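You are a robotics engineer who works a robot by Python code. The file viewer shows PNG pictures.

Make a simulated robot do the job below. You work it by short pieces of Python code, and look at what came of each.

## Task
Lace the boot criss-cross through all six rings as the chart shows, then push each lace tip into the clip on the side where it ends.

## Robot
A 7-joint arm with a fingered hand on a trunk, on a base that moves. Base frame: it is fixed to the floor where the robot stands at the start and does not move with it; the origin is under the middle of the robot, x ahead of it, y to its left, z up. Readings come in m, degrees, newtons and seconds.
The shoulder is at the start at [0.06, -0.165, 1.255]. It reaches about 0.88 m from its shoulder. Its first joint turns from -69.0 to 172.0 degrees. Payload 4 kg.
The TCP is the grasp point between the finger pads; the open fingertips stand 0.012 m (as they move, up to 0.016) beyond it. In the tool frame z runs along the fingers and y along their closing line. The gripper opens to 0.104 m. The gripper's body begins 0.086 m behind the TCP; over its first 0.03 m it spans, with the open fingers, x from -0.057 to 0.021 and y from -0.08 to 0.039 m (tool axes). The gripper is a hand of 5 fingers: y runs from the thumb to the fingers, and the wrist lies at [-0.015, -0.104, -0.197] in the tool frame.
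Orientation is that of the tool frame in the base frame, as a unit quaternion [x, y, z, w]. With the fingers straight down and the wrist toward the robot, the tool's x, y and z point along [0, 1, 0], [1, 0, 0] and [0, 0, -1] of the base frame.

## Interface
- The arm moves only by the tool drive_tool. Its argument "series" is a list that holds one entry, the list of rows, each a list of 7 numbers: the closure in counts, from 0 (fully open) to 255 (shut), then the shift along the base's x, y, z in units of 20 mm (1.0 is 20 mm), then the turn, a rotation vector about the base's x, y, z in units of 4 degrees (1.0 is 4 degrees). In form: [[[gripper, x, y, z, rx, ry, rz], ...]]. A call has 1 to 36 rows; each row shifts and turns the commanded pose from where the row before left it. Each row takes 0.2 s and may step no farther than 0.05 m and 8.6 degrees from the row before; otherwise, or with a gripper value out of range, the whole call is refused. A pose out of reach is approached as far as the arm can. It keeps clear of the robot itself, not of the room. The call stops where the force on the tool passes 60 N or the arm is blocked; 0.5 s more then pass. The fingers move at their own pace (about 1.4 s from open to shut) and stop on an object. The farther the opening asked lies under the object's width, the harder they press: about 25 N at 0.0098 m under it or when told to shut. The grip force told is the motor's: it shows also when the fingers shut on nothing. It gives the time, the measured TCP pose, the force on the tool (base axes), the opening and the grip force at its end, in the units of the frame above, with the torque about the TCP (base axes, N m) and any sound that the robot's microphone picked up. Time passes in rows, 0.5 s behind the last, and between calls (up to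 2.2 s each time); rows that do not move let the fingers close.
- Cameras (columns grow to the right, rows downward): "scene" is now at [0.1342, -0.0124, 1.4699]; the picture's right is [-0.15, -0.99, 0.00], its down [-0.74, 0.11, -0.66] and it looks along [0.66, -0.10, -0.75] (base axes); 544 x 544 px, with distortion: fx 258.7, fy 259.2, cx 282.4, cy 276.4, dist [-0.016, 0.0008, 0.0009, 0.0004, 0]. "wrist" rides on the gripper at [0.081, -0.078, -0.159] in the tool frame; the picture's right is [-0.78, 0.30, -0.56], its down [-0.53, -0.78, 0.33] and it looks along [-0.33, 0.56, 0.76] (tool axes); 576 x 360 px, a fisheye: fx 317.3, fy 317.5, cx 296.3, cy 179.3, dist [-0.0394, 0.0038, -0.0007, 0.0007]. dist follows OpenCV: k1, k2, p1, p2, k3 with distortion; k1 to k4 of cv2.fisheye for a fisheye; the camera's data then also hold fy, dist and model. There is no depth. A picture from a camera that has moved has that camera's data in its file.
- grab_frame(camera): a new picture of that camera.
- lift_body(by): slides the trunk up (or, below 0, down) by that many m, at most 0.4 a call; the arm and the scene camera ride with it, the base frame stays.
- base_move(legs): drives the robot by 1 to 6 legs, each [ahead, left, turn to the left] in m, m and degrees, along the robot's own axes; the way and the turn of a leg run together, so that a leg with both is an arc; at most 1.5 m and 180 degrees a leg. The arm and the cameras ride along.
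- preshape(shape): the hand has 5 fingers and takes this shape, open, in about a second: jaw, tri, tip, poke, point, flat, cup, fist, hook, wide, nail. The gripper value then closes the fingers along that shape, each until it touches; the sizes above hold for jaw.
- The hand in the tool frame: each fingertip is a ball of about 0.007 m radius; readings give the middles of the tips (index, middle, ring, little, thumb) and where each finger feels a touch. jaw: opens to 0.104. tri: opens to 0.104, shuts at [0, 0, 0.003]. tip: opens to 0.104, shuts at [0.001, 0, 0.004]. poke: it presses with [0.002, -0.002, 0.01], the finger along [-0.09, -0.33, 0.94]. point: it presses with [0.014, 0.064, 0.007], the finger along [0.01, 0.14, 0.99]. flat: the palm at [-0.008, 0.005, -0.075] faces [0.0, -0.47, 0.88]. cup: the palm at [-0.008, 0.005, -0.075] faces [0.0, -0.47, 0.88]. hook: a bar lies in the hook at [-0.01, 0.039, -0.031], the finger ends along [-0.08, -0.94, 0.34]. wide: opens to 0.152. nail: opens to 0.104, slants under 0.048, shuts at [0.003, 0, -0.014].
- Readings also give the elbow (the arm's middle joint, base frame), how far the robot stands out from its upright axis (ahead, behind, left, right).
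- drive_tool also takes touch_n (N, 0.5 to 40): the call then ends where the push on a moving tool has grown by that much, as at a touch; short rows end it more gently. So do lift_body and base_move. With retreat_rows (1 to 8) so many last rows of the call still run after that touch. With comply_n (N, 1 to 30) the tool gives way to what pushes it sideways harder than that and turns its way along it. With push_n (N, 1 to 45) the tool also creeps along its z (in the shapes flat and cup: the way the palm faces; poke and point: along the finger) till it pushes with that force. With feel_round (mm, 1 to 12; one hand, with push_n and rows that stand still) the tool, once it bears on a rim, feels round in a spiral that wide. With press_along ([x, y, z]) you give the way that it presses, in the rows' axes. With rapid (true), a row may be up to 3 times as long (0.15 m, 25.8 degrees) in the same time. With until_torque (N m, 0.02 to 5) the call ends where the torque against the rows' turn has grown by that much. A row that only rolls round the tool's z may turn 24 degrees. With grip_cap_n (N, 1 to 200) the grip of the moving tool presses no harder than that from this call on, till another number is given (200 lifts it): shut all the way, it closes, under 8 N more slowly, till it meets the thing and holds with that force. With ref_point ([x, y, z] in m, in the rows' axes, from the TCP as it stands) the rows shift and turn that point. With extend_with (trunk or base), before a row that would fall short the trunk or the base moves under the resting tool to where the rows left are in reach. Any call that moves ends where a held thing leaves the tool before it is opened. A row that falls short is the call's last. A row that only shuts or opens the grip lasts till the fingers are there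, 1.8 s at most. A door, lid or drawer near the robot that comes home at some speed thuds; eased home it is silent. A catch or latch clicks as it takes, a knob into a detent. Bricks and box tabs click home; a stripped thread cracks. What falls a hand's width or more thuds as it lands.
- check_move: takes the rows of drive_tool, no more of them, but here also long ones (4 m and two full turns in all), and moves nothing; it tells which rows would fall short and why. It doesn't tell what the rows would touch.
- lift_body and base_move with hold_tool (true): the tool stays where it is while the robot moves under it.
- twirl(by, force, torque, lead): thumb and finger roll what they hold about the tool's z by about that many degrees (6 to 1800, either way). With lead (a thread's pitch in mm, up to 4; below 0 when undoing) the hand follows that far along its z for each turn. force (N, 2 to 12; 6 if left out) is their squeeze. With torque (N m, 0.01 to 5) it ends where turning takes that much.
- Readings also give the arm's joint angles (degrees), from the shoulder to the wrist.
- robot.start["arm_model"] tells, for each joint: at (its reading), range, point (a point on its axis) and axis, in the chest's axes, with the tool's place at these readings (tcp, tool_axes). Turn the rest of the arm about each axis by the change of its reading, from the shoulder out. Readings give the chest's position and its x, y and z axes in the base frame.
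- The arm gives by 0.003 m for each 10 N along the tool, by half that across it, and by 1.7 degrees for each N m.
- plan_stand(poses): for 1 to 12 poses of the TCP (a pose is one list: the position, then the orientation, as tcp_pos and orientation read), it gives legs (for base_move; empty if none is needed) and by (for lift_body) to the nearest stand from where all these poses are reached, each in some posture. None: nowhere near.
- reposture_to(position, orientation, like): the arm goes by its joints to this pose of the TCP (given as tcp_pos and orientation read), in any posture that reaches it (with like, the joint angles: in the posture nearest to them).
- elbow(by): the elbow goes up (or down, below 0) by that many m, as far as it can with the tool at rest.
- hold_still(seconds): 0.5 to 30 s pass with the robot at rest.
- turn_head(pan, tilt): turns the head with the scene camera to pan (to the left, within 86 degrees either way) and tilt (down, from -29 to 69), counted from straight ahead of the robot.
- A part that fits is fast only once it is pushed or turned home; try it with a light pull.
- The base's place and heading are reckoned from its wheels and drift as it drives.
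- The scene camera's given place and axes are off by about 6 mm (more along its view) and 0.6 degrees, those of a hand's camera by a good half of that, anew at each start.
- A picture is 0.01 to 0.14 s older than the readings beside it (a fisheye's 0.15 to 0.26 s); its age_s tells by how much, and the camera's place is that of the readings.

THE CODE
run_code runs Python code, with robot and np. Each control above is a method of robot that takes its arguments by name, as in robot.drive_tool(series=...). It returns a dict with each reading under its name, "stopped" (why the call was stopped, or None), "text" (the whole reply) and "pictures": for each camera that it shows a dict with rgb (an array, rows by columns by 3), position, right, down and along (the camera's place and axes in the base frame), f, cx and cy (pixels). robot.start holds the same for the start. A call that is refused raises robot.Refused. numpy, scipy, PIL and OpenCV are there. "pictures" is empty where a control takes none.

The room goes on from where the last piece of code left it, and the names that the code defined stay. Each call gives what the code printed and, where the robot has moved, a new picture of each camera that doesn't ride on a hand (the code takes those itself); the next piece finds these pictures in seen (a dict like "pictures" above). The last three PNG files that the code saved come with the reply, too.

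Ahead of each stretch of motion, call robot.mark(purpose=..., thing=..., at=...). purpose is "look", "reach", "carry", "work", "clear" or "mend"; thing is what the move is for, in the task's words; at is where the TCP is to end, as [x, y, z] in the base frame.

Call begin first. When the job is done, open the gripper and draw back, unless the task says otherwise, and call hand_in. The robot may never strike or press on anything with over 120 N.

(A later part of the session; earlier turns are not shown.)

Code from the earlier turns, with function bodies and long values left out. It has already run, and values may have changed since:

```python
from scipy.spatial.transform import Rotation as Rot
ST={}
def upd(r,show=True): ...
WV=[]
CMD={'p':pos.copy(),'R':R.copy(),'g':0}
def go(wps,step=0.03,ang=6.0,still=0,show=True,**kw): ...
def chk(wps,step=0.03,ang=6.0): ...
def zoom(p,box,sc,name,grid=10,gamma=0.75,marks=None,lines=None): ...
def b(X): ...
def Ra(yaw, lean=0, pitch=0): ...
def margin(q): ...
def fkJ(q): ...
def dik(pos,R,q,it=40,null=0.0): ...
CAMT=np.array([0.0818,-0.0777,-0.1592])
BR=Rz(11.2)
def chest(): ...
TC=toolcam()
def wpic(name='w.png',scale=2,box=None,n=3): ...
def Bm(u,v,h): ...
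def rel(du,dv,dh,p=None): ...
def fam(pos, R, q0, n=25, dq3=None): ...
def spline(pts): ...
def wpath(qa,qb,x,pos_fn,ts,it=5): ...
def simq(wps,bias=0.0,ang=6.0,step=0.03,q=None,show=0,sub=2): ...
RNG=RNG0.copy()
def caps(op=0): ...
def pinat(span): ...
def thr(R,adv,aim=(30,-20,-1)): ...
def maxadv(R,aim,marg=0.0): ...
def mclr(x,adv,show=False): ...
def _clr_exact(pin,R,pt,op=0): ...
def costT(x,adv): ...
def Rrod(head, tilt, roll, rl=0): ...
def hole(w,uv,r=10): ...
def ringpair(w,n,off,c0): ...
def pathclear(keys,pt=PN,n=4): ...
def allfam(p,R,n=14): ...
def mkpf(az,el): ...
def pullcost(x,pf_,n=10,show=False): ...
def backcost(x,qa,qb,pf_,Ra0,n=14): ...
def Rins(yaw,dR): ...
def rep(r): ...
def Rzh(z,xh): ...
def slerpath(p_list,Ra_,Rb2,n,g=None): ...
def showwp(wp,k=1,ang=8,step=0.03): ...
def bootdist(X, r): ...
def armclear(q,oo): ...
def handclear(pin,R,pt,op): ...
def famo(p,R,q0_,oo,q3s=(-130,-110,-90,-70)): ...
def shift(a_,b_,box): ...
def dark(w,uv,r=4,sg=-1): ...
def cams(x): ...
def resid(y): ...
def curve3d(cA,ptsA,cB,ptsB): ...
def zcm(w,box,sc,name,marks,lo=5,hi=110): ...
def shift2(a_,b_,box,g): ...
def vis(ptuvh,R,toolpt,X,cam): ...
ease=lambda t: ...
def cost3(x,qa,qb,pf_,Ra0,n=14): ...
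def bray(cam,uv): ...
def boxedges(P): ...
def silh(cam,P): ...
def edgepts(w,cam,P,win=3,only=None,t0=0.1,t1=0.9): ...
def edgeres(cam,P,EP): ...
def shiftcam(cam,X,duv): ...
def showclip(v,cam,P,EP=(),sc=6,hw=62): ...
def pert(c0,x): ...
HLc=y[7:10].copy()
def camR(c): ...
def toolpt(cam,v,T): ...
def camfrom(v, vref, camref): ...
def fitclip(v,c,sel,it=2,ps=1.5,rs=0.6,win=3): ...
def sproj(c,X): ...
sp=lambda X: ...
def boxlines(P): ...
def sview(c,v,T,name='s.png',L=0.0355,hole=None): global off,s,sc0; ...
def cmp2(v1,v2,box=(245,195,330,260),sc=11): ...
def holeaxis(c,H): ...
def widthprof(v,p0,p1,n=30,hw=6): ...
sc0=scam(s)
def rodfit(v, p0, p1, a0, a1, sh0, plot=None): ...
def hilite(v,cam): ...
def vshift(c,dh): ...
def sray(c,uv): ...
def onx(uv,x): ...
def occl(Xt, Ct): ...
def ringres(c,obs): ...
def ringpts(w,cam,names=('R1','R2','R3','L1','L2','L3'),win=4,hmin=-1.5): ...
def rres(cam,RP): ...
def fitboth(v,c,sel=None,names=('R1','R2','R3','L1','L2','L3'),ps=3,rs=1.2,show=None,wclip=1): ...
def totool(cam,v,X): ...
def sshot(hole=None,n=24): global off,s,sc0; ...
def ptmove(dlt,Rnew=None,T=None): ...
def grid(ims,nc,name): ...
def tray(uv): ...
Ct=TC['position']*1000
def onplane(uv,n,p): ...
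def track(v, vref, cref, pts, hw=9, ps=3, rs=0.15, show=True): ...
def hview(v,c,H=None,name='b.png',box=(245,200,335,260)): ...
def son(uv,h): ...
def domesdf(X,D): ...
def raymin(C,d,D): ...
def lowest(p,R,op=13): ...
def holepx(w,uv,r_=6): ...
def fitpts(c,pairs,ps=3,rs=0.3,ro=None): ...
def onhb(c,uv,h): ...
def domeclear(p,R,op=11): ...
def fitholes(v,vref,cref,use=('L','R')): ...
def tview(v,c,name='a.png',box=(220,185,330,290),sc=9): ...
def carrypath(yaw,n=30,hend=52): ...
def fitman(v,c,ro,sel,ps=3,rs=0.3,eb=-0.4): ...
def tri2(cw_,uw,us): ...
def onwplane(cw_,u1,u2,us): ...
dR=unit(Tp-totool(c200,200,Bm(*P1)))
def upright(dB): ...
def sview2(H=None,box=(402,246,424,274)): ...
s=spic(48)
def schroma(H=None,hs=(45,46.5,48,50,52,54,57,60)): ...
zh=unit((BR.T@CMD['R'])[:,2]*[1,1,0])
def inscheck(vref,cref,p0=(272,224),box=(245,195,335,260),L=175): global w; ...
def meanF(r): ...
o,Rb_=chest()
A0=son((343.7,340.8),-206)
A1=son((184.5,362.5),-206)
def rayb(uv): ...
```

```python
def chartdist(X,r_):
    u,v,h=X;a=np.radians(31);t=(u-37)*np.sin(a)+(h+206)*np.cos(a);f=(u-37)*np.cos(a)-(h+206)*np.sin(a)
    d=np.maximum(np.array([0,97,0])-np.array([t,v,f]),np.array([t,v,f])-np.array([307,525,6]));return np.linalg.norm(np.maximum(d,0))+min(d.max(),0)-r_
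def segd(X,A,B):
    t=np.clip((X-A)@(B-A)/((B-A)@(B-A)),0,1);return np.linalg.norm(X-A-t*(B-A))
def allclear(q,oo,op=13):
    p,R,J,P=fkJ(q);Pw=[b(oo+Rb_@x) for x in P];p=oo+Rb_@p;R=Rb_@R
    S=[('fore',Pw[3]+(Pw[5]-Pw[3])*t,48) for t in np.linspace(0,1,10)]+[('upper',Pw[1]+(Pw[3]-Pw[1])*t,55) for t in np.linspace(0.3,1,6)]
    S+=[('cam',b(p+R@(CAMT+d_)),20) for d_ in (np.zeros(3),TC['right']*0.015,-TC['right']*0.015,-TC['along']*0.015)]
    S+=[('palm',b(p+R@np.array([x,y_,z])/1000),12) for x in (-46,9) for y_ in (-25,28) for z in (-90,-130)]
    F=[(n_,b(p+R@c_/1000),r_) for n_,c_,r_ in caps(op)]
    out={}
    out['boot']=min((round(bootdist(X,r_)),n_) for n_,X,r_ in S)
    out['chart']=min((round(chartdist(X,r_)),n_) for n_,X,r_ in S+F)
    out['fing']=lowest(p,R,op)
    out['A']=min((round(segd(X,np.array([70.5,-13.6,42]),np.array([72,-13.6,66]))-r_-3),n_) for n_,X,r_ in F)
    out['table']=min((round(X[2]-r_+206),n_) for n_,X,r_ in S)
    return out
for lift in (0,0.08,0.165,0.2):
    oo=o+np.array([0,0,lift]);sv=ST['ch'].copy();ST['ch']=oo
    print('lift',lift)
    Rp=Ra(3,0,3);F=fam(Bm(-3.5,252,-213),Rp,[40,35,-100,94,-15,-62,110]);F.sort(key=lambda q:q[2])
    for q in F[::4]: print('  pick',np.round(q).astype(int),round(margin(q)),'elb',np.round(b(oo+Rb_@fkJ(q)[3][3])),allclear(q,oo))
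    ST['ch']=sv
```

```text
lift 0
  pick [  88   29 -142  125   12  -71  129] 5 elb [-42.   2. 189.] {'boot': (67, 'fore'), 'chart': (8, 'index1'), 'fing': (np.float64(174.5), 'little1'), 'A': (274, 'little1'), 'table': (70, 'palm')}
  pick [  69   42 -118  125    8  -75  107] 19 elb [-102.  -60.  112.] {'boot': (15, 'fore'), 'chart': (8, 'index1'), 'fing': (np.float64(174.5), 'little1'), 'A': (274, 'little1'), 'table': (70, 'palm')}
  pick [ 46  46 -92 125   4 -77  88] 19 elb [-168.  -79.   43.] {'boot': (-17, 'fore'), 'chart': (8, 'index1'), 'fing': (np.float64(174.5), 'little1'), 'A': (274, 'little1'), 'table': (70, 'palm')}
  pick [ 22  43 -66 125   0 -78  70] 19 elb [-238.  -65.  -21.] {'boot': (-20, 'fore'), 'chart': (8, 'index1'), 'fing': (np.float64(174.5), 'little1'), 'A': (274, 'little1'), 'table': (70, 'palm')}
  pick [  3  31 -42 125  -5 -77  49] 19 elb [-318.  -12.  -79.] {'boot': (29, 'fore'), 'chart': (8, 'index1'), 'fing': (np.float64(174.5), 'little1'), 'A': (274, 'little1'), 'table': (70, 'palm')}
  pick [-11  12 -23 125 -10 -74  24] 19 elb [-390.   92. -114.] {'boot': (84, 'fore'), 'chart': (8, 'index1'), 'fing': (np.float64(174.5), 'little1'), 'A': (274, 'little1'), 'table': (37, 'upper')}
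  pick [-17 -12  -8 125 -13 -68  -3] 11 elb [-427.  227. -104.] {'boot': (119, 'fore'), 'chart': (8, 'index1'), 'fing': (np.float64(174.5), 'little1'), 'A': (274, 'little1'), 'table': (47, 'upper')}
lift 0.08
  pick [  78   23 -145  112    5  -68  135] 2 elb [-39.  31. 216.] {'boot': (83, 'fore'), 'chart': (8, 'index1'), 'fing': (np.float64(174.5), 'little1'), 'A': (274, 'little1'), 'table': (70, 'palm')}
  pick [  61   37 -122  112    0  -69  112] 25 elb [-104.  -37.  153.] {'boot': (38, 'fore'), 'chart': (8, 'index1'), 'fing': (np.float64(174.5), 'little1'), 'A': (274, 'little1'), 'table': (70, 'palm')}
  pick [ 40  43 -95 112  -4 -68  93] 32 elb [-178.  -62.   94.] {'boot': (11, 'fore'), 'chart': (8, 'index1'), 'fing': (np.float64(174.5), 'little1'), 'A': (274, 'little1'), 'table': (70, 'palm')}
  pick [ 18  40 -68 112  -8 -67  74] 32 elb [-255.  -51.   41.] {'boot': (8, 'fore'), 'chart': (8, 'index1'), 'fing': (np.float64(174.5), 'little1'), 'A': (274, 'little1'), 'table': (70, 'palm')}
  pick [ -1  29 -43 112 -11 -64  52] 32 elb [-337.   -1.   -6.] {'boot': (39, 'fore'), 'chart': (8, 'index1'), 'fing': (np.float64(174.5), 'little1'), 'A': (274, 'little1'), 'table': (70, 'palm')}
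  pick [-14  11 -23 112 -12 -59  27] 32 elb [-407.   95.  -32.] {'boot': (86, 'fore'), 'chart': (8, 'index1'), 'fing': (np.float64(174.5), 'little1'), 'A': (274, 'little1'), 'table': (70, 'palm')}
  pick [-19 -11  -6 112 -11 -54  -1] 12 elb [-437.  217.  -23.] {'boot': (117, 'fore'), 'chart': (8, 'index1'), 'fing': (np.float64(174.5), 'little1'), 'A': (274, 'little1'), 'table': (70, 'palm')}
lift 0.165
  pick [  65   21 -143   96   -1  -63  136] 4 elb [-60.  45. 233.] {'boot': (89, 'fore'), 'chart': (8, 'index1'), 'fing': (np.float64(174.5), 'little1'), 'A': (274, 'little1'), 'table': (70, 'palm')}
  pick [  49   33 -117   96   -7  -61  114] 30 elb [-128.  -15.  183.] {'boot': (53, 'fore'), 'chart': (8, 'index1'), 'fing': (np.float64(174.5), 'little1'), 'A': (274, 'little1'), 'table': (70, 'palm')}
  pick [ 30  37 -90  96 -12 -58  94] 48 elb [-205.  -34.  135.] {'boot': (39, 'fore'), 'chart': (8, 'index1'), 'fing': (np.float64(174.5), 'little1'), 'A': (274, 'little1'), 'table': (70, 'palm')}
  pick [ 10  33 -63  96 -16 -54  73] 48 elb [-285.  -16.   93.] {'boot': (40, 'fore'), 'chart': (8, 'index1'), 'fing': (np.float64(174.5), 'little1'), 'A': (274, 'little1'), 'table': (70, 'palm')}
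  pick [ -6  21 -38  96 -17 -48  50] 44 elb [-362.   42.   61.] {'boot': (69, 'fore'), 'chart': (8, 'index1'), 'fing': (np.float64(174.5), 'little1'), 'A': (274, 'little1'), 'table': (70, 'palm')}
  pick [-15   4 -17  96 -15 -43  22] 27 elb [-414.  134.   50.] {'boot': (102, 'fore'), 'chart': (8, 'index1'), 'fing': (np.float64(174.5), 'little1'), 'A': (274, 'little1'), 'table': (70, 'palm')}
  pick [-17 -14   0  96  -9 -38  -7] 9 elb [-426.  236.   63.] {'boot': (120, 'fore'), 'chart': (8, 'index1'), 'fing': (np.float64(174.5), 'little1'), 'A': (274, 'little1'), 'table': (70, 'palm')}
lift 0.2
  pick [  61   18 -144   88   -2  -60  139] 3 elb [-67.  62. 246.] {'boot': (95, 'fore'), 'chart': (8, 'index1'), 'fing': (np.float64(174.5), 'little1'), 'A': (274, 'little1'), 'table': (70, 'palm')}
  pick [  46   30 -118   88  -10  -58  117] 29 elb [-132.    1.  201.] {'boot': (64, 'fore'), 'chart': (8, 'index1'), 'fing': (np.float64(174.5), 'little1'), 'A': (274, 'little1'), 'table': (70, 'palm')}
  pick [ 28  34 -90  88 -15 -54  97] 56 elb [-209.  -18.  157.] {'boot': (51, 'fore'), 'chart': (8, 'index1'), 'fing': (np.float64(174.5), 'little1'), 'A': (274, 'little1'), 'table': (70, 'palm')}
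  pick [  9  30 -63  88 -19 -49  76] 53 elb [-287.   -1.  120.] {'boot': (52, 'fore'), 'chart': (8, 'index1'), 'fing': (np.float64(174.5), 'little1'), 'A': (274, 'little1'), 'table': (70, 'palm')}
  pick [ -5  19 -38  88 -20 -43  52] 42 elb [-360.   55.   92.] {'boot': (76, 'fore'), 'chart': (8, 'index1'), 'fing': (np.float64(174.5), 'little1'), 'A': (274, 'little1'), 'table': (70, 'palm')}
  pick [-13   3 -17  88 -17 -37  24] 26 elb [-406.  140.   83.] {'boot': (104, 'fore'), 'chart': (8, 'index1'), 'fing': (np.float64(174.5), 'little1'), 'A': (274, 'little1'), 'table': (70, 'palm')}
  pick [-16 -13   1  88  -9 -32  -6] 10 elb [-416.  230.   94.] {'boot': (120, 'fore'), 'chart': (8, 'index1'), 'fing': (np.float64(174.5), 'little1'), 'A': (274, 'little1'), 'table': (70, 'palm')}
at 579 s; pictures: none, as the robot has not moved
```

```python
oo=o+np.array([0,0,0.165]);sv=ST['ch'].copy();ST['ch']=oo
for yaw in (10,25,40):
    Ri=Rins(yaw,dR)
    for hh,T_ in ((52,np.array([0.003,-0.001,-0.011])),):
        pos=Bm(HLc[0],HLc[1],hh)-Ri@T_
        F=fam(pos,Ri,[45,73,-100,117,-63,-66,52]);F.sort(key=lambda q:q[2])
        print('yaw',yaw,'cam',np.round(b(pos+Ri@CAMT)))
        for q in F[::3]: print('  ',np.round(q).astype(int),round(margin(q)),'elb',np.round(b(oo+Rb_@fkJ(q)[3][3])),{k:(float(v_[0]),v_[1]) for k,v_ in allclear(q,oo).items()})
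ST['ch']=sv
```

```text
yaw 10 cam [-23. 154. -24.]
   [  47   49  -96  108  -32 -112   35] 3 elb [-171.  -88.  217.] {'boot': (44.0, 'palm'), 'chart': (81.0, 'index2'), 'fing': (-1.0, 'thumb0'), 'A': (21.0, 'thumb0'), 'table': (149.0, 'cam')}
   [  31   48  -76  108  -43 -105   25] 10 elb [-216.  -86.  177.] {'boot': (44.0, 'palm'), 'chart': (81.0, 'index2'), 'fing': (-1.0, 'thumb0'), 'A': (21.0, 'thumb0'), 'table': (149.0, 'cam')}
   [ 16  43 -56 108 -53 -96  17] 19 elb [-263.  -67.  136.] {'boot': (44.0, 'palm'), 'chart': (81.0, 'index2'), 'fing': (-1.0, 'thumb0'), 'A': (21.0, 'thumb0'), 'table': (149.0, 'cam')}
   [  3  34 -38 108 -62 -84   9] 31 elb [-312.  -26.   95.] {'boot': (44.0, 'palm'), 'chart': (81.0, 'index2'), 'fing': (-1.0, 'thumb0'), 'A': (21.0, 'thumb0'), 'table': (149.0, 'cam')}
   [ -5  20 -21 108 -72 -69   3] 36 elb [-356.   42.   61.] {'boot': (44.0, 'palm'), 'chart': (81.0, 'index2'), 'fing': (-1.0, 'thumb0'), 'A': (21.0, 'thumb0'), 'table': (149.0, 'cam')}
   [ -9   4  -7 108 -82 -52  -2] 27 elb [-382.  132.   45.] {'boot': (44.0, 'palm'), 'chart': (81.0, 'index2'), 'fing': (-1.0, 'thumb0'), 'A': (21.0, 'thumb0'), 'table': (149.0, 'cam')}
   [-10 -13   6 108 -93 -34  -3] 10 elb [-382.  226.   53.] {'boot': (44.0, 'palm'), 'chart': (81.0, 'index2'), 'fing': (-1.0, 'thumb0'), 'A': (21.0, 'thumb0'), 'table': (149.0, 'cam')}
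yaw 25 cam [-56. 125. -24.]
   [  77   45 -141  114  -21 -112   58] 3 elb [-105.  -77.  311.] {'boot': (43.0, 'cam'), 'chart': (84.0, 'index1'), 'fing': (-1.1, 'thumb0'), 'A': (18.0, 'thumb0'), 'table': (149.0, 'cam')}
   [  64   53 -122  114  -33 -106   47] 9 elb [-153. -107.  275.] {'boot': (43.0, 'cam'), 'chart': (84.0, 'index1'), 'fing': (-1.1, 'thumb0'), 'A': (18.0, 'thumb0'), 'table': (149.0, 'cam')}
   [  47   56 -102  114  -41 -100   38] 15 elb [-198. -119.  241.] {'boot': (43.0, 'cam'), 'chart': (84.0, 'index1'), 'fing': (-1.1, 'thumb0'), 'A': (18.0, 'thumb0'), 'table': (149.0, 'cam')}
   [ 30  57 -80 114 -48 -93  31] 22 elb [-240. -120.  208.] {'boot': (43.0, 'cam'), 'chart': (84.0, 'index1'), 'fing': (-1.1, 'thumb0'), 'A': (18.0, 'thumb0'), 'table': (149.0, 'cam')}
   [ 13  53 -59 114 -54 -84  24] 30 elb [-285. -108.  172.] {'boot': (43.0, 'cam'), 'chart': (84.0, 'index1'), 'fing': (-1.1, 'thumb0'), 'A': (18.0, 'thumb0'), 'table': (149.0, 'cam')}
   [ -1  45 -39 114 -61 -73  17] 30 elb [-335.  -77.  132.] {'boot': (43.0, 'cam'), 'chart': (84.0, 'index1'), 'fing': (-1.1, 'thumb0'), 'A': (18.0, 'thumb0'), 'table': (149.0, 'cam')}
   [-11  32 -22 114 -67 -58   9] 30 elb [-384.  -18.   91.] {'boot': (43.0, 'cam'), 'chart': (84.0, 'index1'), 'fing': (-1.1, 'thumb0'), 'A': (18.0, 'thumb0'), 'table': (149.0, 'cam')}
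   [-16  15  -8 114 -73 -41   1] 30 elb [-416.   68.   61.] {'boot': (43.0, 'cam'), 'chart': (84.0, 'index1'), 'fing': (-1.1, 'thumb0'), 'A': (18.0, 'thumb0'), 'table': (149.0, 'cam')}
   [-16  -3   5 114 -76 -23  -9] 20 elb [-422.  167.   51.] {'boot': (43.0, 'cam'), 'chart': (84.0, 'index1'), 'fing': (-1.1, 'thumb0'), 'A': (18.0, 'thumb0'), 'table': (149.0, 'cam')}
   [-14 -17  16 114 -70  -9 -24] 6 elb [-405.  245.   61.] {'boot': (43.0, 'cam'), 'chart': (84.0, 'index1'), 'fing': (-1.1, 'thumb0'), 'A': (18.0, 'thumb0'), 'table': (149.0, 'cam')}
   [-12 -21  20 114 -51  -4 -46] 2 elb [-395.  269.   67.] {'boot': (43.0, 'cam'), 'chart': (84.0, 'index1'), 'fing': (-1.1, 'thumb0'), 'A': (18.0, 'thumb0'), 'table': (149.0, 'cam')}
yaw 40 cam [-80.  88. -24.]
   [  75   55 -141  116  -42  -98   56] 6 elb [-152. -120.  316.] {'boot': (6.0, 'cam'), 'chart': (91.0, 'index1'), 'fing': (-1.6, 'thumb0'), 'A': (15.0, 'thumb0'), 'table': (149.0, 'cam')}
   [  60   62 -120  116  -49  -90   48] 25 elb [-200. -140.  286.] {'boot': (6.0, 'cam'), 'chart': (91.0, 'index1'), 'fing': (-1.6, 'thumb0'), 'A': (15.0, 'thumb0'), 'table': (149.0, 'cam')}
   [ 42  65 -99 116 -53 -83  42] 28 elb [-240. -147.  261.] {'boot': (6.0, 'cam'), 'chart': (91.0, 'index1'), 'fing': (-1.6, 'thumb0'), 'A': (15.0, 'thumb0'), 'table': (149.0, 'cam')}
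   [ 24  65 -77 116 -57 -76  37] 28 elb [-276. -147.  235.] {'boot': (6.0, 'cam'), 'chart': (91.0, 'index1'), 'fing': (-1.6, 'thumb0'), 'A': (15.0, 'thumb0'), 'table': (149.0, 'cam')}
   [  6  61 -55 116 -61 -68  32] 28 elb [-315. -137.  206.] {'boot': (6.0, 'cam'), 'chart': (91.0, 'index1'), 'fing': (-1.6, 'thumb0'), 'A': (15.0, 'thumb0'), 'table': (149.0, 'cam')}
   [ -9  53 -34 116 -65 -57  26] 28 elb [-362. -112.  168.] {'boot': (6.0, 'cam'), 'chart': (91.0, 'index1'), 'fing': (-1.6, 'thumb0'), 'A': (15.0, 'thumb0'), 'table': (149.0, 'cam')}
   [-18  39 -17 116 -69 -42  18] 28 elb [-411.  -57.  122.] {'boot': (6.0, 'cam'), 'chart': (91.0, 'index1'), 'fing': (-1.6, 'thumb0'), 'A': (15.0, 'thumb0'), 'table': (149.0, 'cam')}
   [-22  22  -3 116 -69 -26   6] 28 elb [-443.   24.   83.] {'boot': (6.0, 'cam'), 'chart': (91.0, 'index1'), 'fing': (-1.6, 'thumb0'), 'A': (15.0, 'thumb0'), 'table': (149.0, 'cam')}
   [-21   9   6 116 -60 -13 -12] 28 elb [-450.   96.   64.] {'boot': (6.0, 'cam'), 'chart': (91.0, 'index1'), 'fing': (-1.6, 'thumb0'), 'A': (15.0, 'thumb0'), 'table': (149.0, 'cam')}
   [-21   3  10 116 -42  -8 -34] 26 elb [-447.  129.   59.] {'boot': (6.0, 'cam'), 'chart': (91.0, 'index1'), 'fing': (-1.6, 'thumb0'), 'A': (15.0, 'thumb0'), 'table': (149.0, 'cam')}
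   [-20   0  12 116 -22  -6 -56] 23 elb [-444.  146.   57.] {'boot': (6.0, 'cam'), 'chart': (91.0, 'index1'), 'fing': (-1.6, 'thumb0'), 'A': (15.0, 'thumb0'), 'table': (149.0, 'cam')}
at 579 s; pictures: none, as the robot has not moved
```

```python
sv=ST['ch'].copy();svc={k:(v_.copy() if hasattr(v_,'copy') else v_) for k,v_ in CMD.items()}
pb=rel(*( -zh*13+np.array([0,0,10])))
oo=o+np.array([0,0,0.165]);ST['ch']=oo;CMD['p']=pb+np.array([0,0,0.165])
Rp=Ra(3,0,3);Ppre=Bm(-6,252,-170)
def pathB(n=30):
    f=spline([CMD['p'],Bm(40,60,205),Bm(0,190,90),Bm(-8,246,-60),Ppre]);rv=Rot.from_matrix(Rp@CMD['R'].T).as_rotvec();wp=[]
    for t in np.linspace(0,1,n+1)[1:]:
        s_=0.5*t+0.5*t*t*(3-2*t);a=min(1,t/0.85);a=0.5*a+0.5*a*a*(3-2*a)
        wp.append((f(s_),Rot.from_rotvec(rv*a).as_matrix()@CMD['R'],228))
    return wp
wp=pathB();print(np.degrees(Rot.from_matrix(Rp@CMD['R'].T).magnitude()))
q0_,e_,_=dik(Rb_.T@(CMD['p']-oo),Rb_.T@CMD['R'],ST['q'].copy())
for bias in (0,3):
    q_,em,Q=simq(wp,bias=bias,ang=8,step=0.04,q=q0_);print('bias',bias,em,len(Q),np.abs(np.diff(Q,axis=0)).max(0).round())
    for i,q in enumerate(Q):
        if i%3==2:
            c_=allclear(q,oo);print(i,np.round(q).astype(int),np.round(b(oo+Rb_@fkJ(q)[0])),armclear(q,oo),c_['boot'],c_['chart'])
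ST['ch']=sv;CMD.update(svc)
```

```text
139.86431955837045
bias 0 0.05678506305749547 30 [11.  8. 12.  6. 31. 11. 27.]
2 [  97   88 -123   90    8   76  -10] [ 55.  17. 219.] (197, 52) (129, 'cam') (228, 'thumb0')
5 [  96   95 -123  107   11   56   -4] [ 40.  59. 205.] (183, 51) (110, 'cam') (217, 'thumb0')
8 [  96   98 -128  123   24   33   -9] [ 25. 106. 179.] (172, 52) (118, 'cam') (211, 'thumb0')
11 [ 104   92 -147  135   90   23  -66] [ 10. 153. 139.] (168, 51) (136, 'cam') (207, 'thumb0')
14 [  91   70 -146  140  131   53  -87] [ -1. 193.  85.] (159, 77) (159, 'fore') (186, 'index0')
17 [  80   53 -137  137  152   71  -82] [ -6. 223.  26.] (159, 130) (159, 'fore') (152, 'index0')
20 [  71   44 -128  129  164   75  -75] [ -1. 247. -25.] (147, 166) (147, 'fore') (114, 'index0')
23 [  47   45 -101  120  164   72  -86] [ 19. 256. -62.] (111, 165) (111, 'fore') (76, 'index0')
26 [  19   40  -70  112  164   66 -104] [  14.  246. -120.] (74, 187) (74, 'fore') (46, 'index0')
29 [   8   35  -58  105  164   60 -112] [   3.  248. -165.] (58, 213) (58, 'fore') (30, 'index1')
bias 3 0.04953093742264581 30 [ 9.  6. 10.  6. 27.  8. 23.]
2 [  92   88 -117   90    8   76  -10] [ 55.  17. 219.] (197, 52) (129, 'cam') (228, 'thumb0')
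5 [  86   94 -114  107   13   56   -5] [ 40.  59. 205.] (183, 50) (110, 'cam') (217, 'thumb0')
8 [  81   97 -115  123   29   34  -13] [ 25. 106. 179.] (172, 51) (118, 'cam') (211, 'thumb0')
11 [  80   91 -123  135   90   24  -66] [ 10. 153. 138.] (168, 51) (136, 'cam') (207, 'thumb0')
14 [  71   76 -122  140  134   46  -95] [ -1. 193.  85.] (159, 66) (159, 'fore') (186, 'index0')
17 [  62   60 -116  137  153   65  -94] [ -6. 223.  26.] (157, 106) (157, 'fore') (152, 'index0')
20 [  54   51 -109  129  164   72  -89] [ -3. 243. -29.] (136, 142) (137, 'fore') (113, 'index0')
23 [ 35  46 -88 120 164  71 -95] [ 17. 250. -67.] (103, 162) (102, 'fore') (74, 'index0')
26 [  12   38  -62  112  164   65 -111] [  11.  244. -123.] (73, 197) (73, 'fore') (46, 'index0')
29 [   4   33  -53  105  164   59 -117] [   1.  248. -166.] (60, 223) (60, 'fore') (30, 'index1')
at 579 s; pictures: none, as the robot has not moved
```

```python
sv=ST['ch'].copy();svc={k:(v_.copy() if hasattr(v_,'copy') else v_) for k,v_ in CMD.items()}
ST['ch']=oo;CMD['p']=pb+np.array([0,0,0.165])
def mkB(q3,n=28,via=((45,30,200),(10,130,130),(-8,235,-30))):
    F=fam(Ppre,Rp,[30,37,-90,96,-12,-58,94]);qb=min(F,key=lambda q:abs(q[2]-q3))
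    f=spline([CMD['p']]+[Bm(*x) for x in via]+[Ppre]);ts=np.linspace(0,1,n+1)[1:];ts=0.55*ts+0.45*ts*ts*(3-2*ts)
    W=wpath(q0_,qb,np.zeros(4),f,ts,8)
    W[-1]=(Ppre,Rp,W[-1][2],W[-1][3])
    return [(w_[0],w_[1],228) for w_ in W],W,qb
for q3 in (-110,-90):
    wp,W,qb=mkB(q3);print('qb',np.round(qb))
    for bias in (0,1.5,4):
        q_,em,Q=simq(wp,bias=bias,ang=8.4,step=0.045,q=q0_);print('bias',bias,round(em,4),len(Q),np.abs(np.diff(Q,axis=0)).max(0).round(),np.round(q_))
        if bias==1.5:
            for i,q in enumerate(Q):
                if i%3==2:
                    c_=allclear(q,oo);print('  ',i,np.round(q).astype(int),np.round(b(oo+Rb_@fkJ(q)[0])),armclear(q,oo),c_['boot'],c_['chart'])
ST['ch']=sv;CMD.update(svc)
```

```text
qb [  48.   38. -110.  105.   -6.  -65.  106.]
bias 0 0.0 28 [11.  3. 10.  4.  7.  7.  6.] [ 23.  39. -79. 105. -10. -62.  84.]
bias 1.5 0.0 28 [6. 3. 5. 4. 3. 7. 5.] [ 29.  40. -86. 105.  -9. -63.  89.]
   2 [  94   86 -120   88    6   80   -7] [ 52.  16. 208.] (195, 47) (132, 'cam') (224, 'thumb0')
   5 [  91   90 -119  100    5   64    5] [ 34.  56. 184.] (173, 51) (115, 'cam') (208, 'thumb0')
   8 [  87   91 -117  112    4   46   19] [ 18. 103. 152.] (160, 51) (119, 'cam') (198, 'thumb0')
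   11 [  83   87 -117  120    2   27   34] [  5. 152. 109.] (153, 52) (124, 'palm') (192, 'thumb0')
   14 [  78   78 -118  124    5    6   46] [ -3. 194.  56.] (132, 62) (111, 'palm') (167, 'little0')
   17 [  62   68 -106  123    9  -14   53] [ -7. 226.  -4.] (113, 83) (113, 'fore') (129, 'little0')
   20 [ 48  59 -97 120   5 -33  66] [ -8. 243. -63.] (101, 110) (101, 'fore') (93, 'ring0')
   23 [ 38  50 -91 114  -1 -49  78] [  -7.  249. -116.] (78, 144) (79, 'fore') (64, 'index1')
   26 [ 31  42 -87 107  -7 -60  86] [  -6.  252. -159.] (61, 178) (61, 'fore') (38, 'index1')
bias 4 0.0 28 [5. 4. 5. 4. 4. 7. 9.] [ 32.  40. -90. 105.  -9. -64.  92.]
qb [ 32.  40. -90. 105.  -9. -64.  91.]
bias 0 0.0 28 [18.  4. 18.  4. 10.  8.  7.] [  5.  33. -54. 105. -13. -59.  64.]
bias 1.5 0.0 28 [12.  4. 11.  4.  6.  7.  5.] [ 12.  36. -64. 105. -12. -60.  72.]
   2 [  94   86 -120   87    6   80   -8] [ 52.  16. 208.] (195, 47) (131, 'cam') (224, 'thumb0')
   5 [  91   90 -119  100    5   65    2] [ 34.  56. 184.] (173, 51) (113, 'cam') (208, 'thumb0')
   8 [  87   91 -117  112    3   47   15] [ 18. 103. 152.] (160, 51) (112, 'cam') (197, 'thumb0')
   11 [  83   87 -117  120    2   27   27] [  5. 152. 109.] (152, 52) (122, 'cam') (191, 'thumb0')
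   14 [  73   79 -113  124   12    7   29] [ -3. 194.  56.] (128, 61) (117, 'palm') (174, 'little0')
   17 [ 42  70 -85 124  16 -13  34] [ -7. 226.  -4.] (106, 80) (106, 'fore') (135, 'ring0')
   20 [ 27  59 -74 120   6 -31  49] [ -8. 243. -63.] (89, 111) (89, 'fore') (98, 'ring0')
   23 [ 18  48 -68 114  -2 -46  61] [  -7.  249. -116.] (69, 150) (70, 'fore') (67, 'index0')
   26 [ 13  39 -65 107 -10 -58  70] [  -6.  252. -159.] (59, 192) (59, 'fore') (39, 'index1')
bias 4 0.0 28 [6. 3. 4. 4. 2. 7. 5.] [ 19.  39. -73. 105. -11. -62.  79.]
at 579 s; pictures: none, as the robot has not moved
```

```python
robot.mark(purpose="clear",thing="right lace tip in its clip",at=[float(x) for x in pb+np.array([0,0,0.165])])
r=go([(rel(*(-zh*8+np.array([0,0,3]))),CMD['R'],222,0.005),(pb,CMD['R'],222,0.006)],grip_cap_n=3)
v=wpic('w.png',n=6)
r=upd(robot.lift_body(by=0.165));print(r['text'])
CMD['p']=CMD['p']+np.array([0,0,0.165]);o,Rb_=chest()
print(np.round((ST['p']-CMD['p'])*1000,1))
q0_=ST['q'].copy();oo=o.copy()
wp,W,qb=mkB(-110);chk(wp,step=0.045,ang=8.4)
for bias in (0,1.5,4):
    q_,em,Q=simq(wp,bias=bias,ang=8.4,step=0.045);print('bias',bias,round(em,4),len(Q),np.abs(np.diff(Q,axis=0)).max(0).round(),np.round(q_))
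```

```text
t 580.2 stop None p [0.7978, -0.0531, 1.0493] F [0.2, 0.1, 0.0] w 0.0137 g 0.0 q [95.8, 81.1, -121.8, 76.7, 7.2, 91.0, -16.6] elb [0.4926, -0.278, 1.2022]
  err mm [1.1 1.5 1.7] deg [ 0.15 -0.79 -0.  ]
WV 240 given-cmd [2.5 3.3 1.8]
t 582.7 stop None p [0.7955, -0.0539, 1.2133] F [-0.2, -0.5, 0.4] w 0.0137 g 0.1 q [93.7, 81.4, -118.9, 76.9, 6.7, 90.8, -16.0] elb [0.4908, -0.2785, 1.3662]
time_s: 582.7
tcp_pos: [0.7955, -0.0539, 1.2133]
orientation: [-0.324, 0.66, 0.372, 0.566]
contact_force: [-0.2, -0.5, 0.4]
moment: [0.01, 0.03, 0.03]
width: 0.0137
grasp_force: 0.1
shape: nail
fingertips: [[0.004, 0.014, -0.0119], [-0.0087, -0.0045, -0.0466], [-0.0258, -0.0073, -0.0554], [-0.0356, -0.0085, -0.0623], [0.003, -0.0156, -0.0143]]
joint angles: [93.7, 81.4, -118.9, 76.9, 6.7, 90.8, -16.0]
elbow: [0.4908, -0.2785, 1.3662]
trunk travel left (down, up): [-0.866, 0.044]
robot x, y, heading: [0.268, 0.1849, 11.2]
stands out: [0.499, 0.24, 0.24, 0.597]
chest position: [0.2703, 0.1793, 1.3696]
chest axes: [[0.9799, 0.1995, -0.0016], [-0.1995, 0.9799, 0.0045], [0.0024, -0.004, 1.0]]
head pan, tilt: [-8.5, 48.3]
[-1.2  0.7  0.7]
28 every row is in reach
fingertips at the last pose, as now bent (base frame): [[0.687, 0.202, 0.832], [0.67, 0.185, 0.865], [0.671, 0.169, 0.873], [0.673, 0.158, 0.88], [0.659, 0.194, 0.831]]
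bias 0 0.0 28 [10.  3. 10.  4.  6.  7.  6.] [ 24.  40. -80. 105. -10. -63.  84.]
bias 1.5 0.0 28 [6. 3. 4. 4. 3. 7. 5.] [ 29.  40. -86. 105.  -9. -63.  89.]
bias 4 0.0 28 [4. 4. 5. 4. 4. 7. 9.] [ 32.  40. -90. 105.  -9. -64.  91.]
at 583 s; pictures: scene, w.png
```

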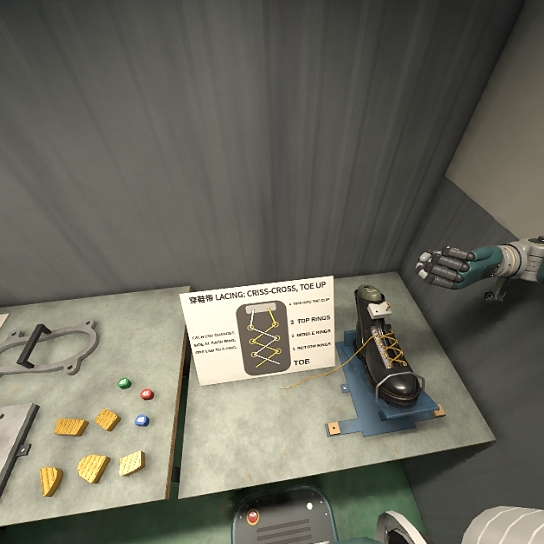

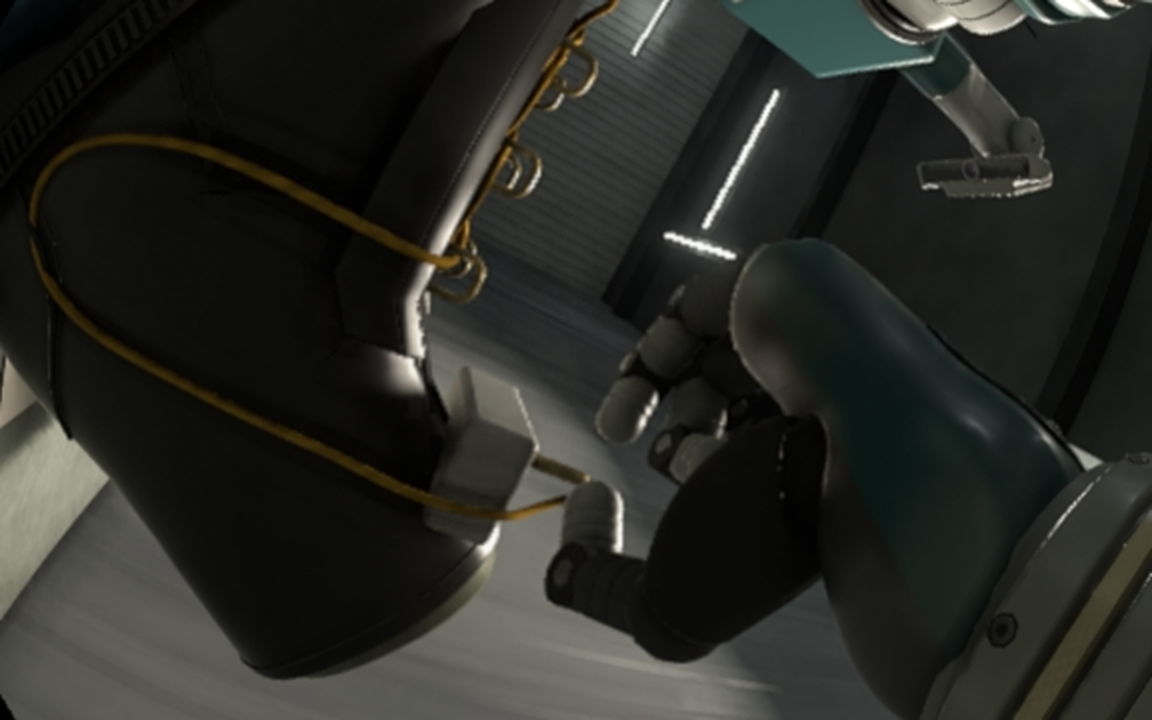

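```python
robot.mark(purpose="reach",thing="left lace tip",at=[float(x) for x in Bm(-4,252,-213)])
r=go(wp[:21],step=0.045,ang=8.4,grip_cap_n=3)
if not r['stopped'] and ST['q'][5]<-10 and abs(ST['q'][4])<70 and np.linalg.norm(ST['p']-CMD['p'])<0.01:
    r=go(wp[21:],step=0.045,ang=8.4,still=1)
    v=wpic('w.png',n=8)
```

```text
t 587.3 stop None p [0.6748, 0.1865, 0.9267] F [0.3, -0.4, 0.5] w 0.0123 g 0.1 q [38.3, 59.4, -84.5, 120.2, 10.1, -33.4, 56.5] elb [0.5336, -0.2207, 1.2225]
  err mm [0.8 2.9 2.8] deg [-0.02 -0.25  0.51]
t 589.1 stop None p [0.6754, 0.196, 0.8194] F [-0.5, 0.2, -0.5] w 0.0123 g 0.1 q [22.9, 39.6, -78.0, 105.2, -10.0, -62.1, 82.0] elb [0.5067, -0.1404, 1.1215]
  err mm [1.1 2.9 2.8] deg [-0.27  0.2   0.91]
WV 241 given-cmd [-0.3  3.2  1.4]
at 589 s; pictures: scene, w.png
```

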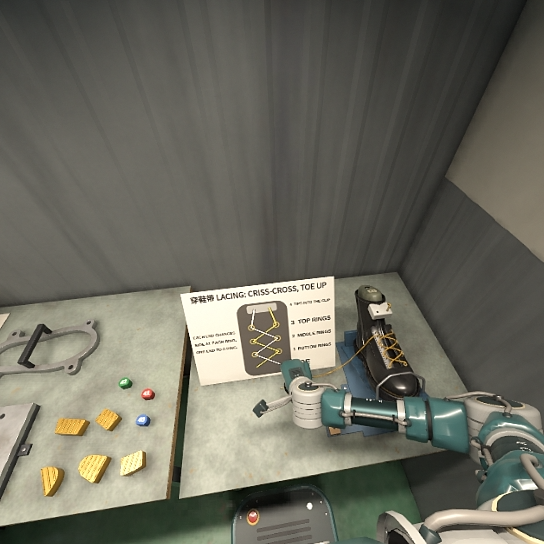

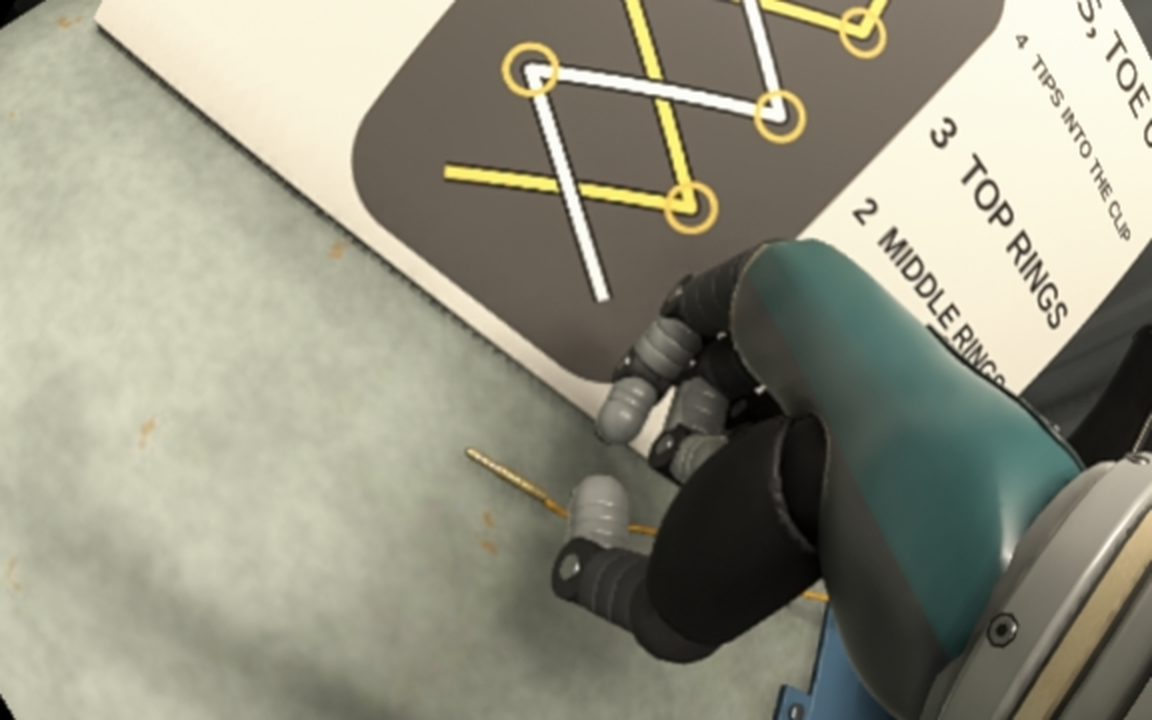

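```python
ims=[zoom(WV[k],(225,195,325,270),6,None,gamma=0.9) for k in (241,173,174,175,197,198)]
grid(ims,2,'b.png')
print(Ct)
def ontab(v,uv,zt=0.7835):
    R=WV[v]['R'];p=WV[v]['tcp'];d=R@tray(uv);C=p+R@(Ct if np.abs(Ct).max()<1 else Ct/1000);return C+d*(zt-C[2])/d[2]
zoom(WV[241],(228,218,290,264),18,'a.png',gamma=1.0,grid=5)
```

```text
[  83.3018  -77.3336 -158.6819]
at 589 s; pictures: b.png, a.png
```

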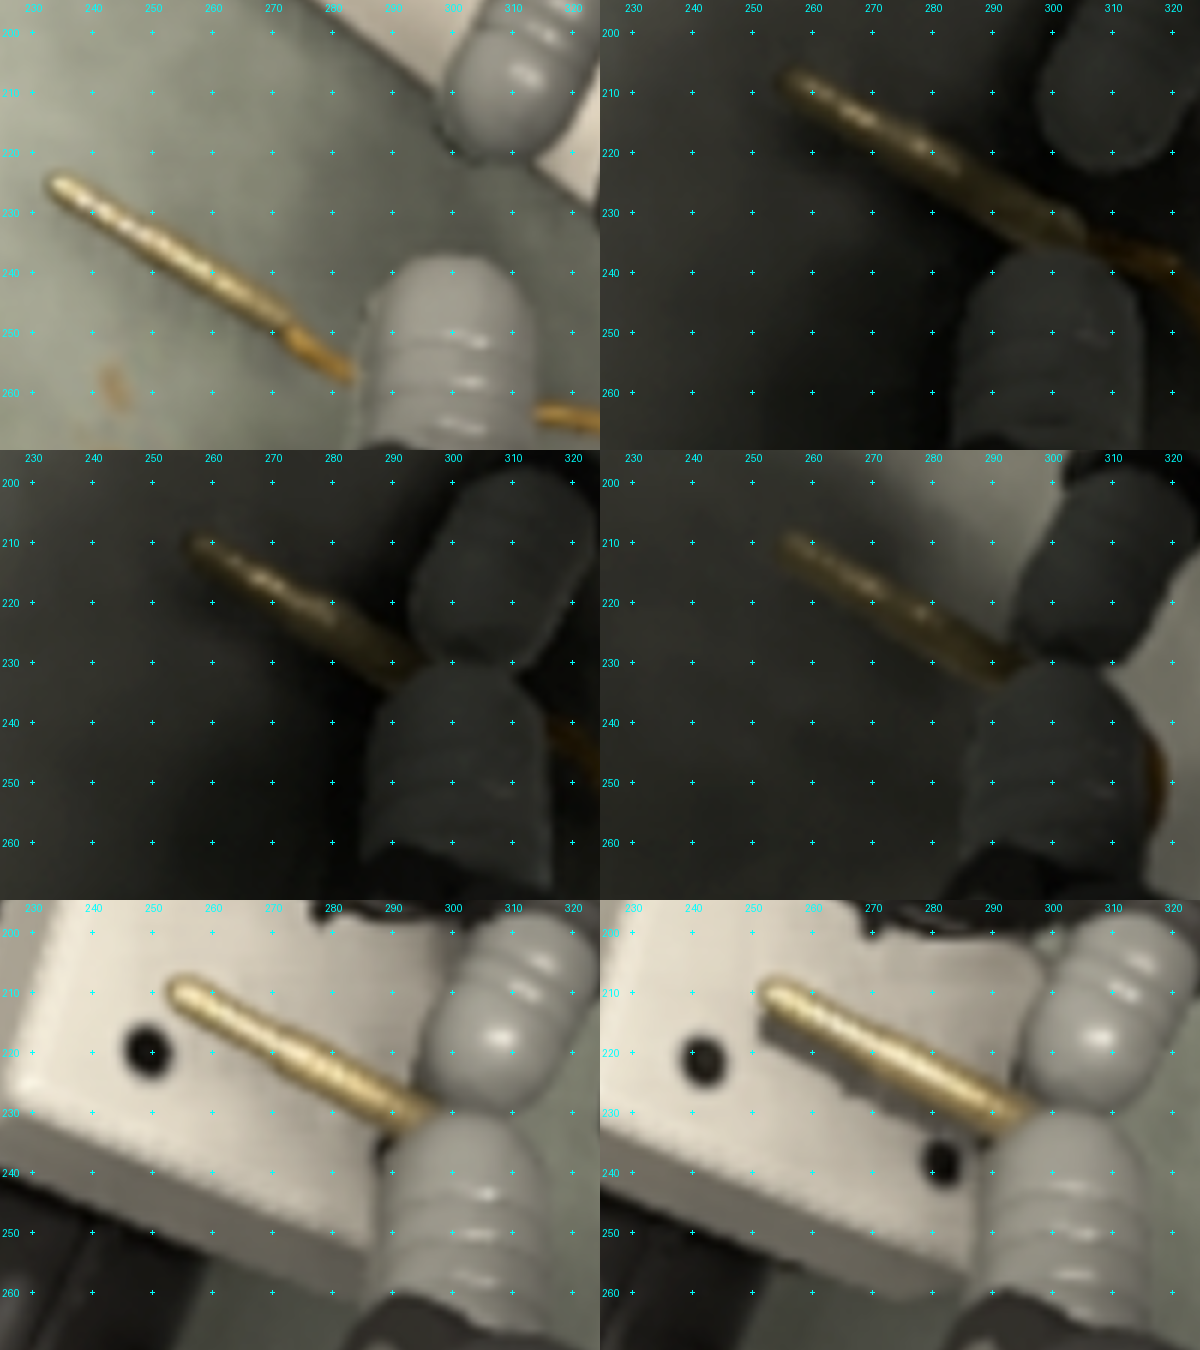

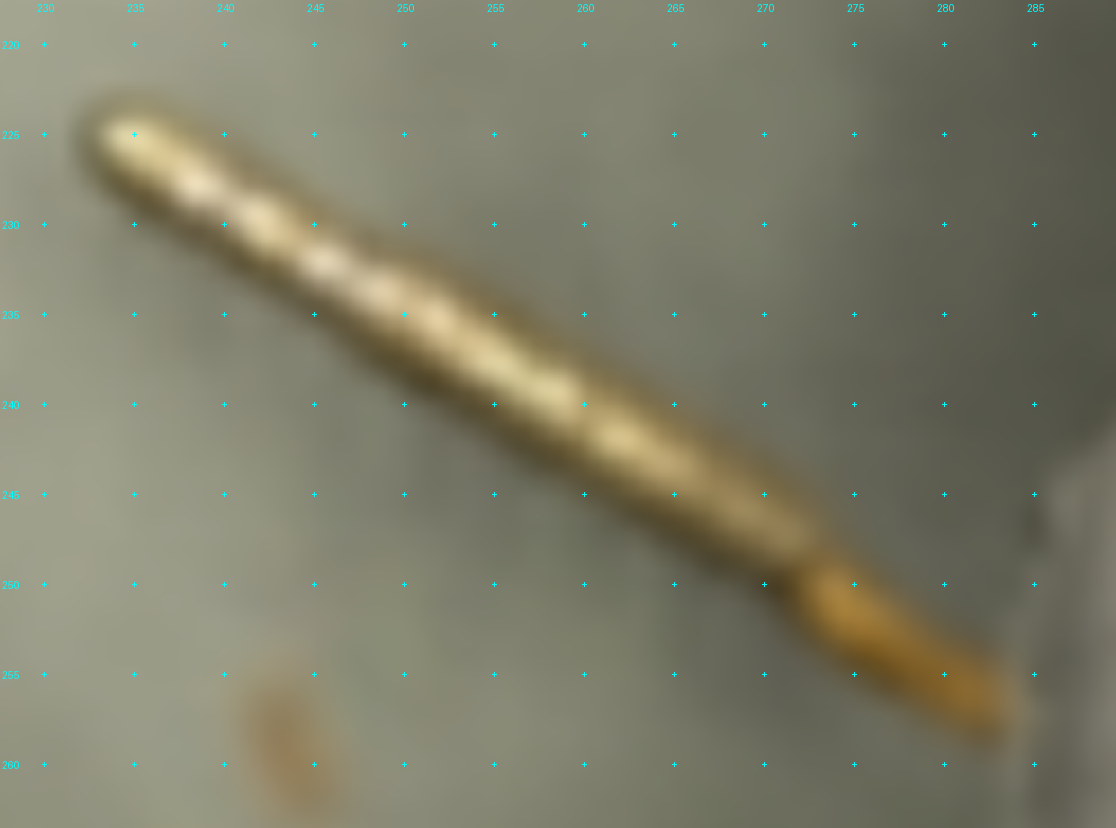

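```python
print(Bm(0,0,-204),WV[173]['tcp'])
for zt in (0.7815,0.7835):
    for v_,ua,ub in ((241,(232.2,223.8),(273,249)),(173,(254.5,207.2),(305.5,235))):
        A=ontab(v_,ua,zt);B_=ontab(v_,ub,zt);R=WV[v_]['R'];p=WV[v_]['tcp']
        print(zt,v_,np.round(b(A),1),np.round(b(B_),1),'len',round(np.linalg.norm(A-B_)*1000,1),'tool',np.round(R.T@(A-p)*1000,1),np.round(R.T@(B_-p)*1000,1))
for uv in ((50,12),(200,138),(290,203)): print('chart edge',np.round(b(ontab(241,uv,0.7815)),1))
print(np.round(BR.T@ST['R'],3))
```

```text
[ 0.7292 -0.0529  0.7826] [ 0.7848 -0.1844  0.7724]
0.7815 241 [  -1.1  282.8 -205.1] [   0.2  247.2 -205.1] len 35.6 tool [28.1  3.4 37.9] [-7.5  2.3 38.1]
0.7815 173 [  27.2 -172.4 -205.1] [  27.8 -136.9 -205.1] len 35.6 tool [33.1  0.2 -7.6] [-2.5  1.1 -9.3]
0.7835 241 [  -2.1  283.3 -203.1] [  -0.7  248.1 -203.1] len 35.2 tool [28.7  2.6 35.9] [-6.6  1.5 36.1]
0.7835 173 [  28.1 -173.  -203.1] [  28.7 -137.9 -203.1] len 35.1 tool [33.7 -0.8 -9.6] [ -1.3   0.1 -11.2]
chart edge [  44.9  516.1 -205.1]
chart edge [  40.3  335.1 -205.1]
chart edge [  42.3  249.  -205.1]
[[-0.068  0.997  0.048]
 [ 0.998  0.068 -0.003]
 [-0.006  0.048 -0.999]]
at 589 s; pictures: none, as the robot has not moved
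```

```python
PB=ontab(241,(232.2,223.8),0.7825)
Rp2=Ra(1.5,0,3);Rm=(ST['R']@CMD['R'].T)@Rp2
err=ST['p']-CMD['p']
tg=PB-Rm@np.array([0.0333,0.0,-0.0085]);print(np.round(b(tg),1),tg)
p1=tg-err+np.array([0,0,0.006])
r=go([(p1+np.array([0,0,0.012]),Rp2,228,0.014),(p1,Rp2,228,0.006)],still=2)
v=wpic('w.png',n=8);vv=len(WV)-1
grid([zoom(WV[k],(235,195,325,255),9,None,gamma=0.9) for k in (vv,172)],1,'b.png')
```

```text
[   0.2  249.7 -212.4] [0.6809 0.1921 0.7742]
t 590.6 stop None p [0.6796, 0.1915, 0.78] F [-0.1, -0.1, -0.7] w 0.0123 g 0.0 q [20.6, 36.7, -77.3, 97.1, -13.6, -57.6, 85.1] elb [0.497, -0.1296, 1.106]
  err mm [-0.2  2.3  2.6] deg [-0.35 -0.05  0.78]
WV 242 given-cmd [-0.5  3.5  1.8]
at 591 s; pictures: scene, w.png, b.png
```

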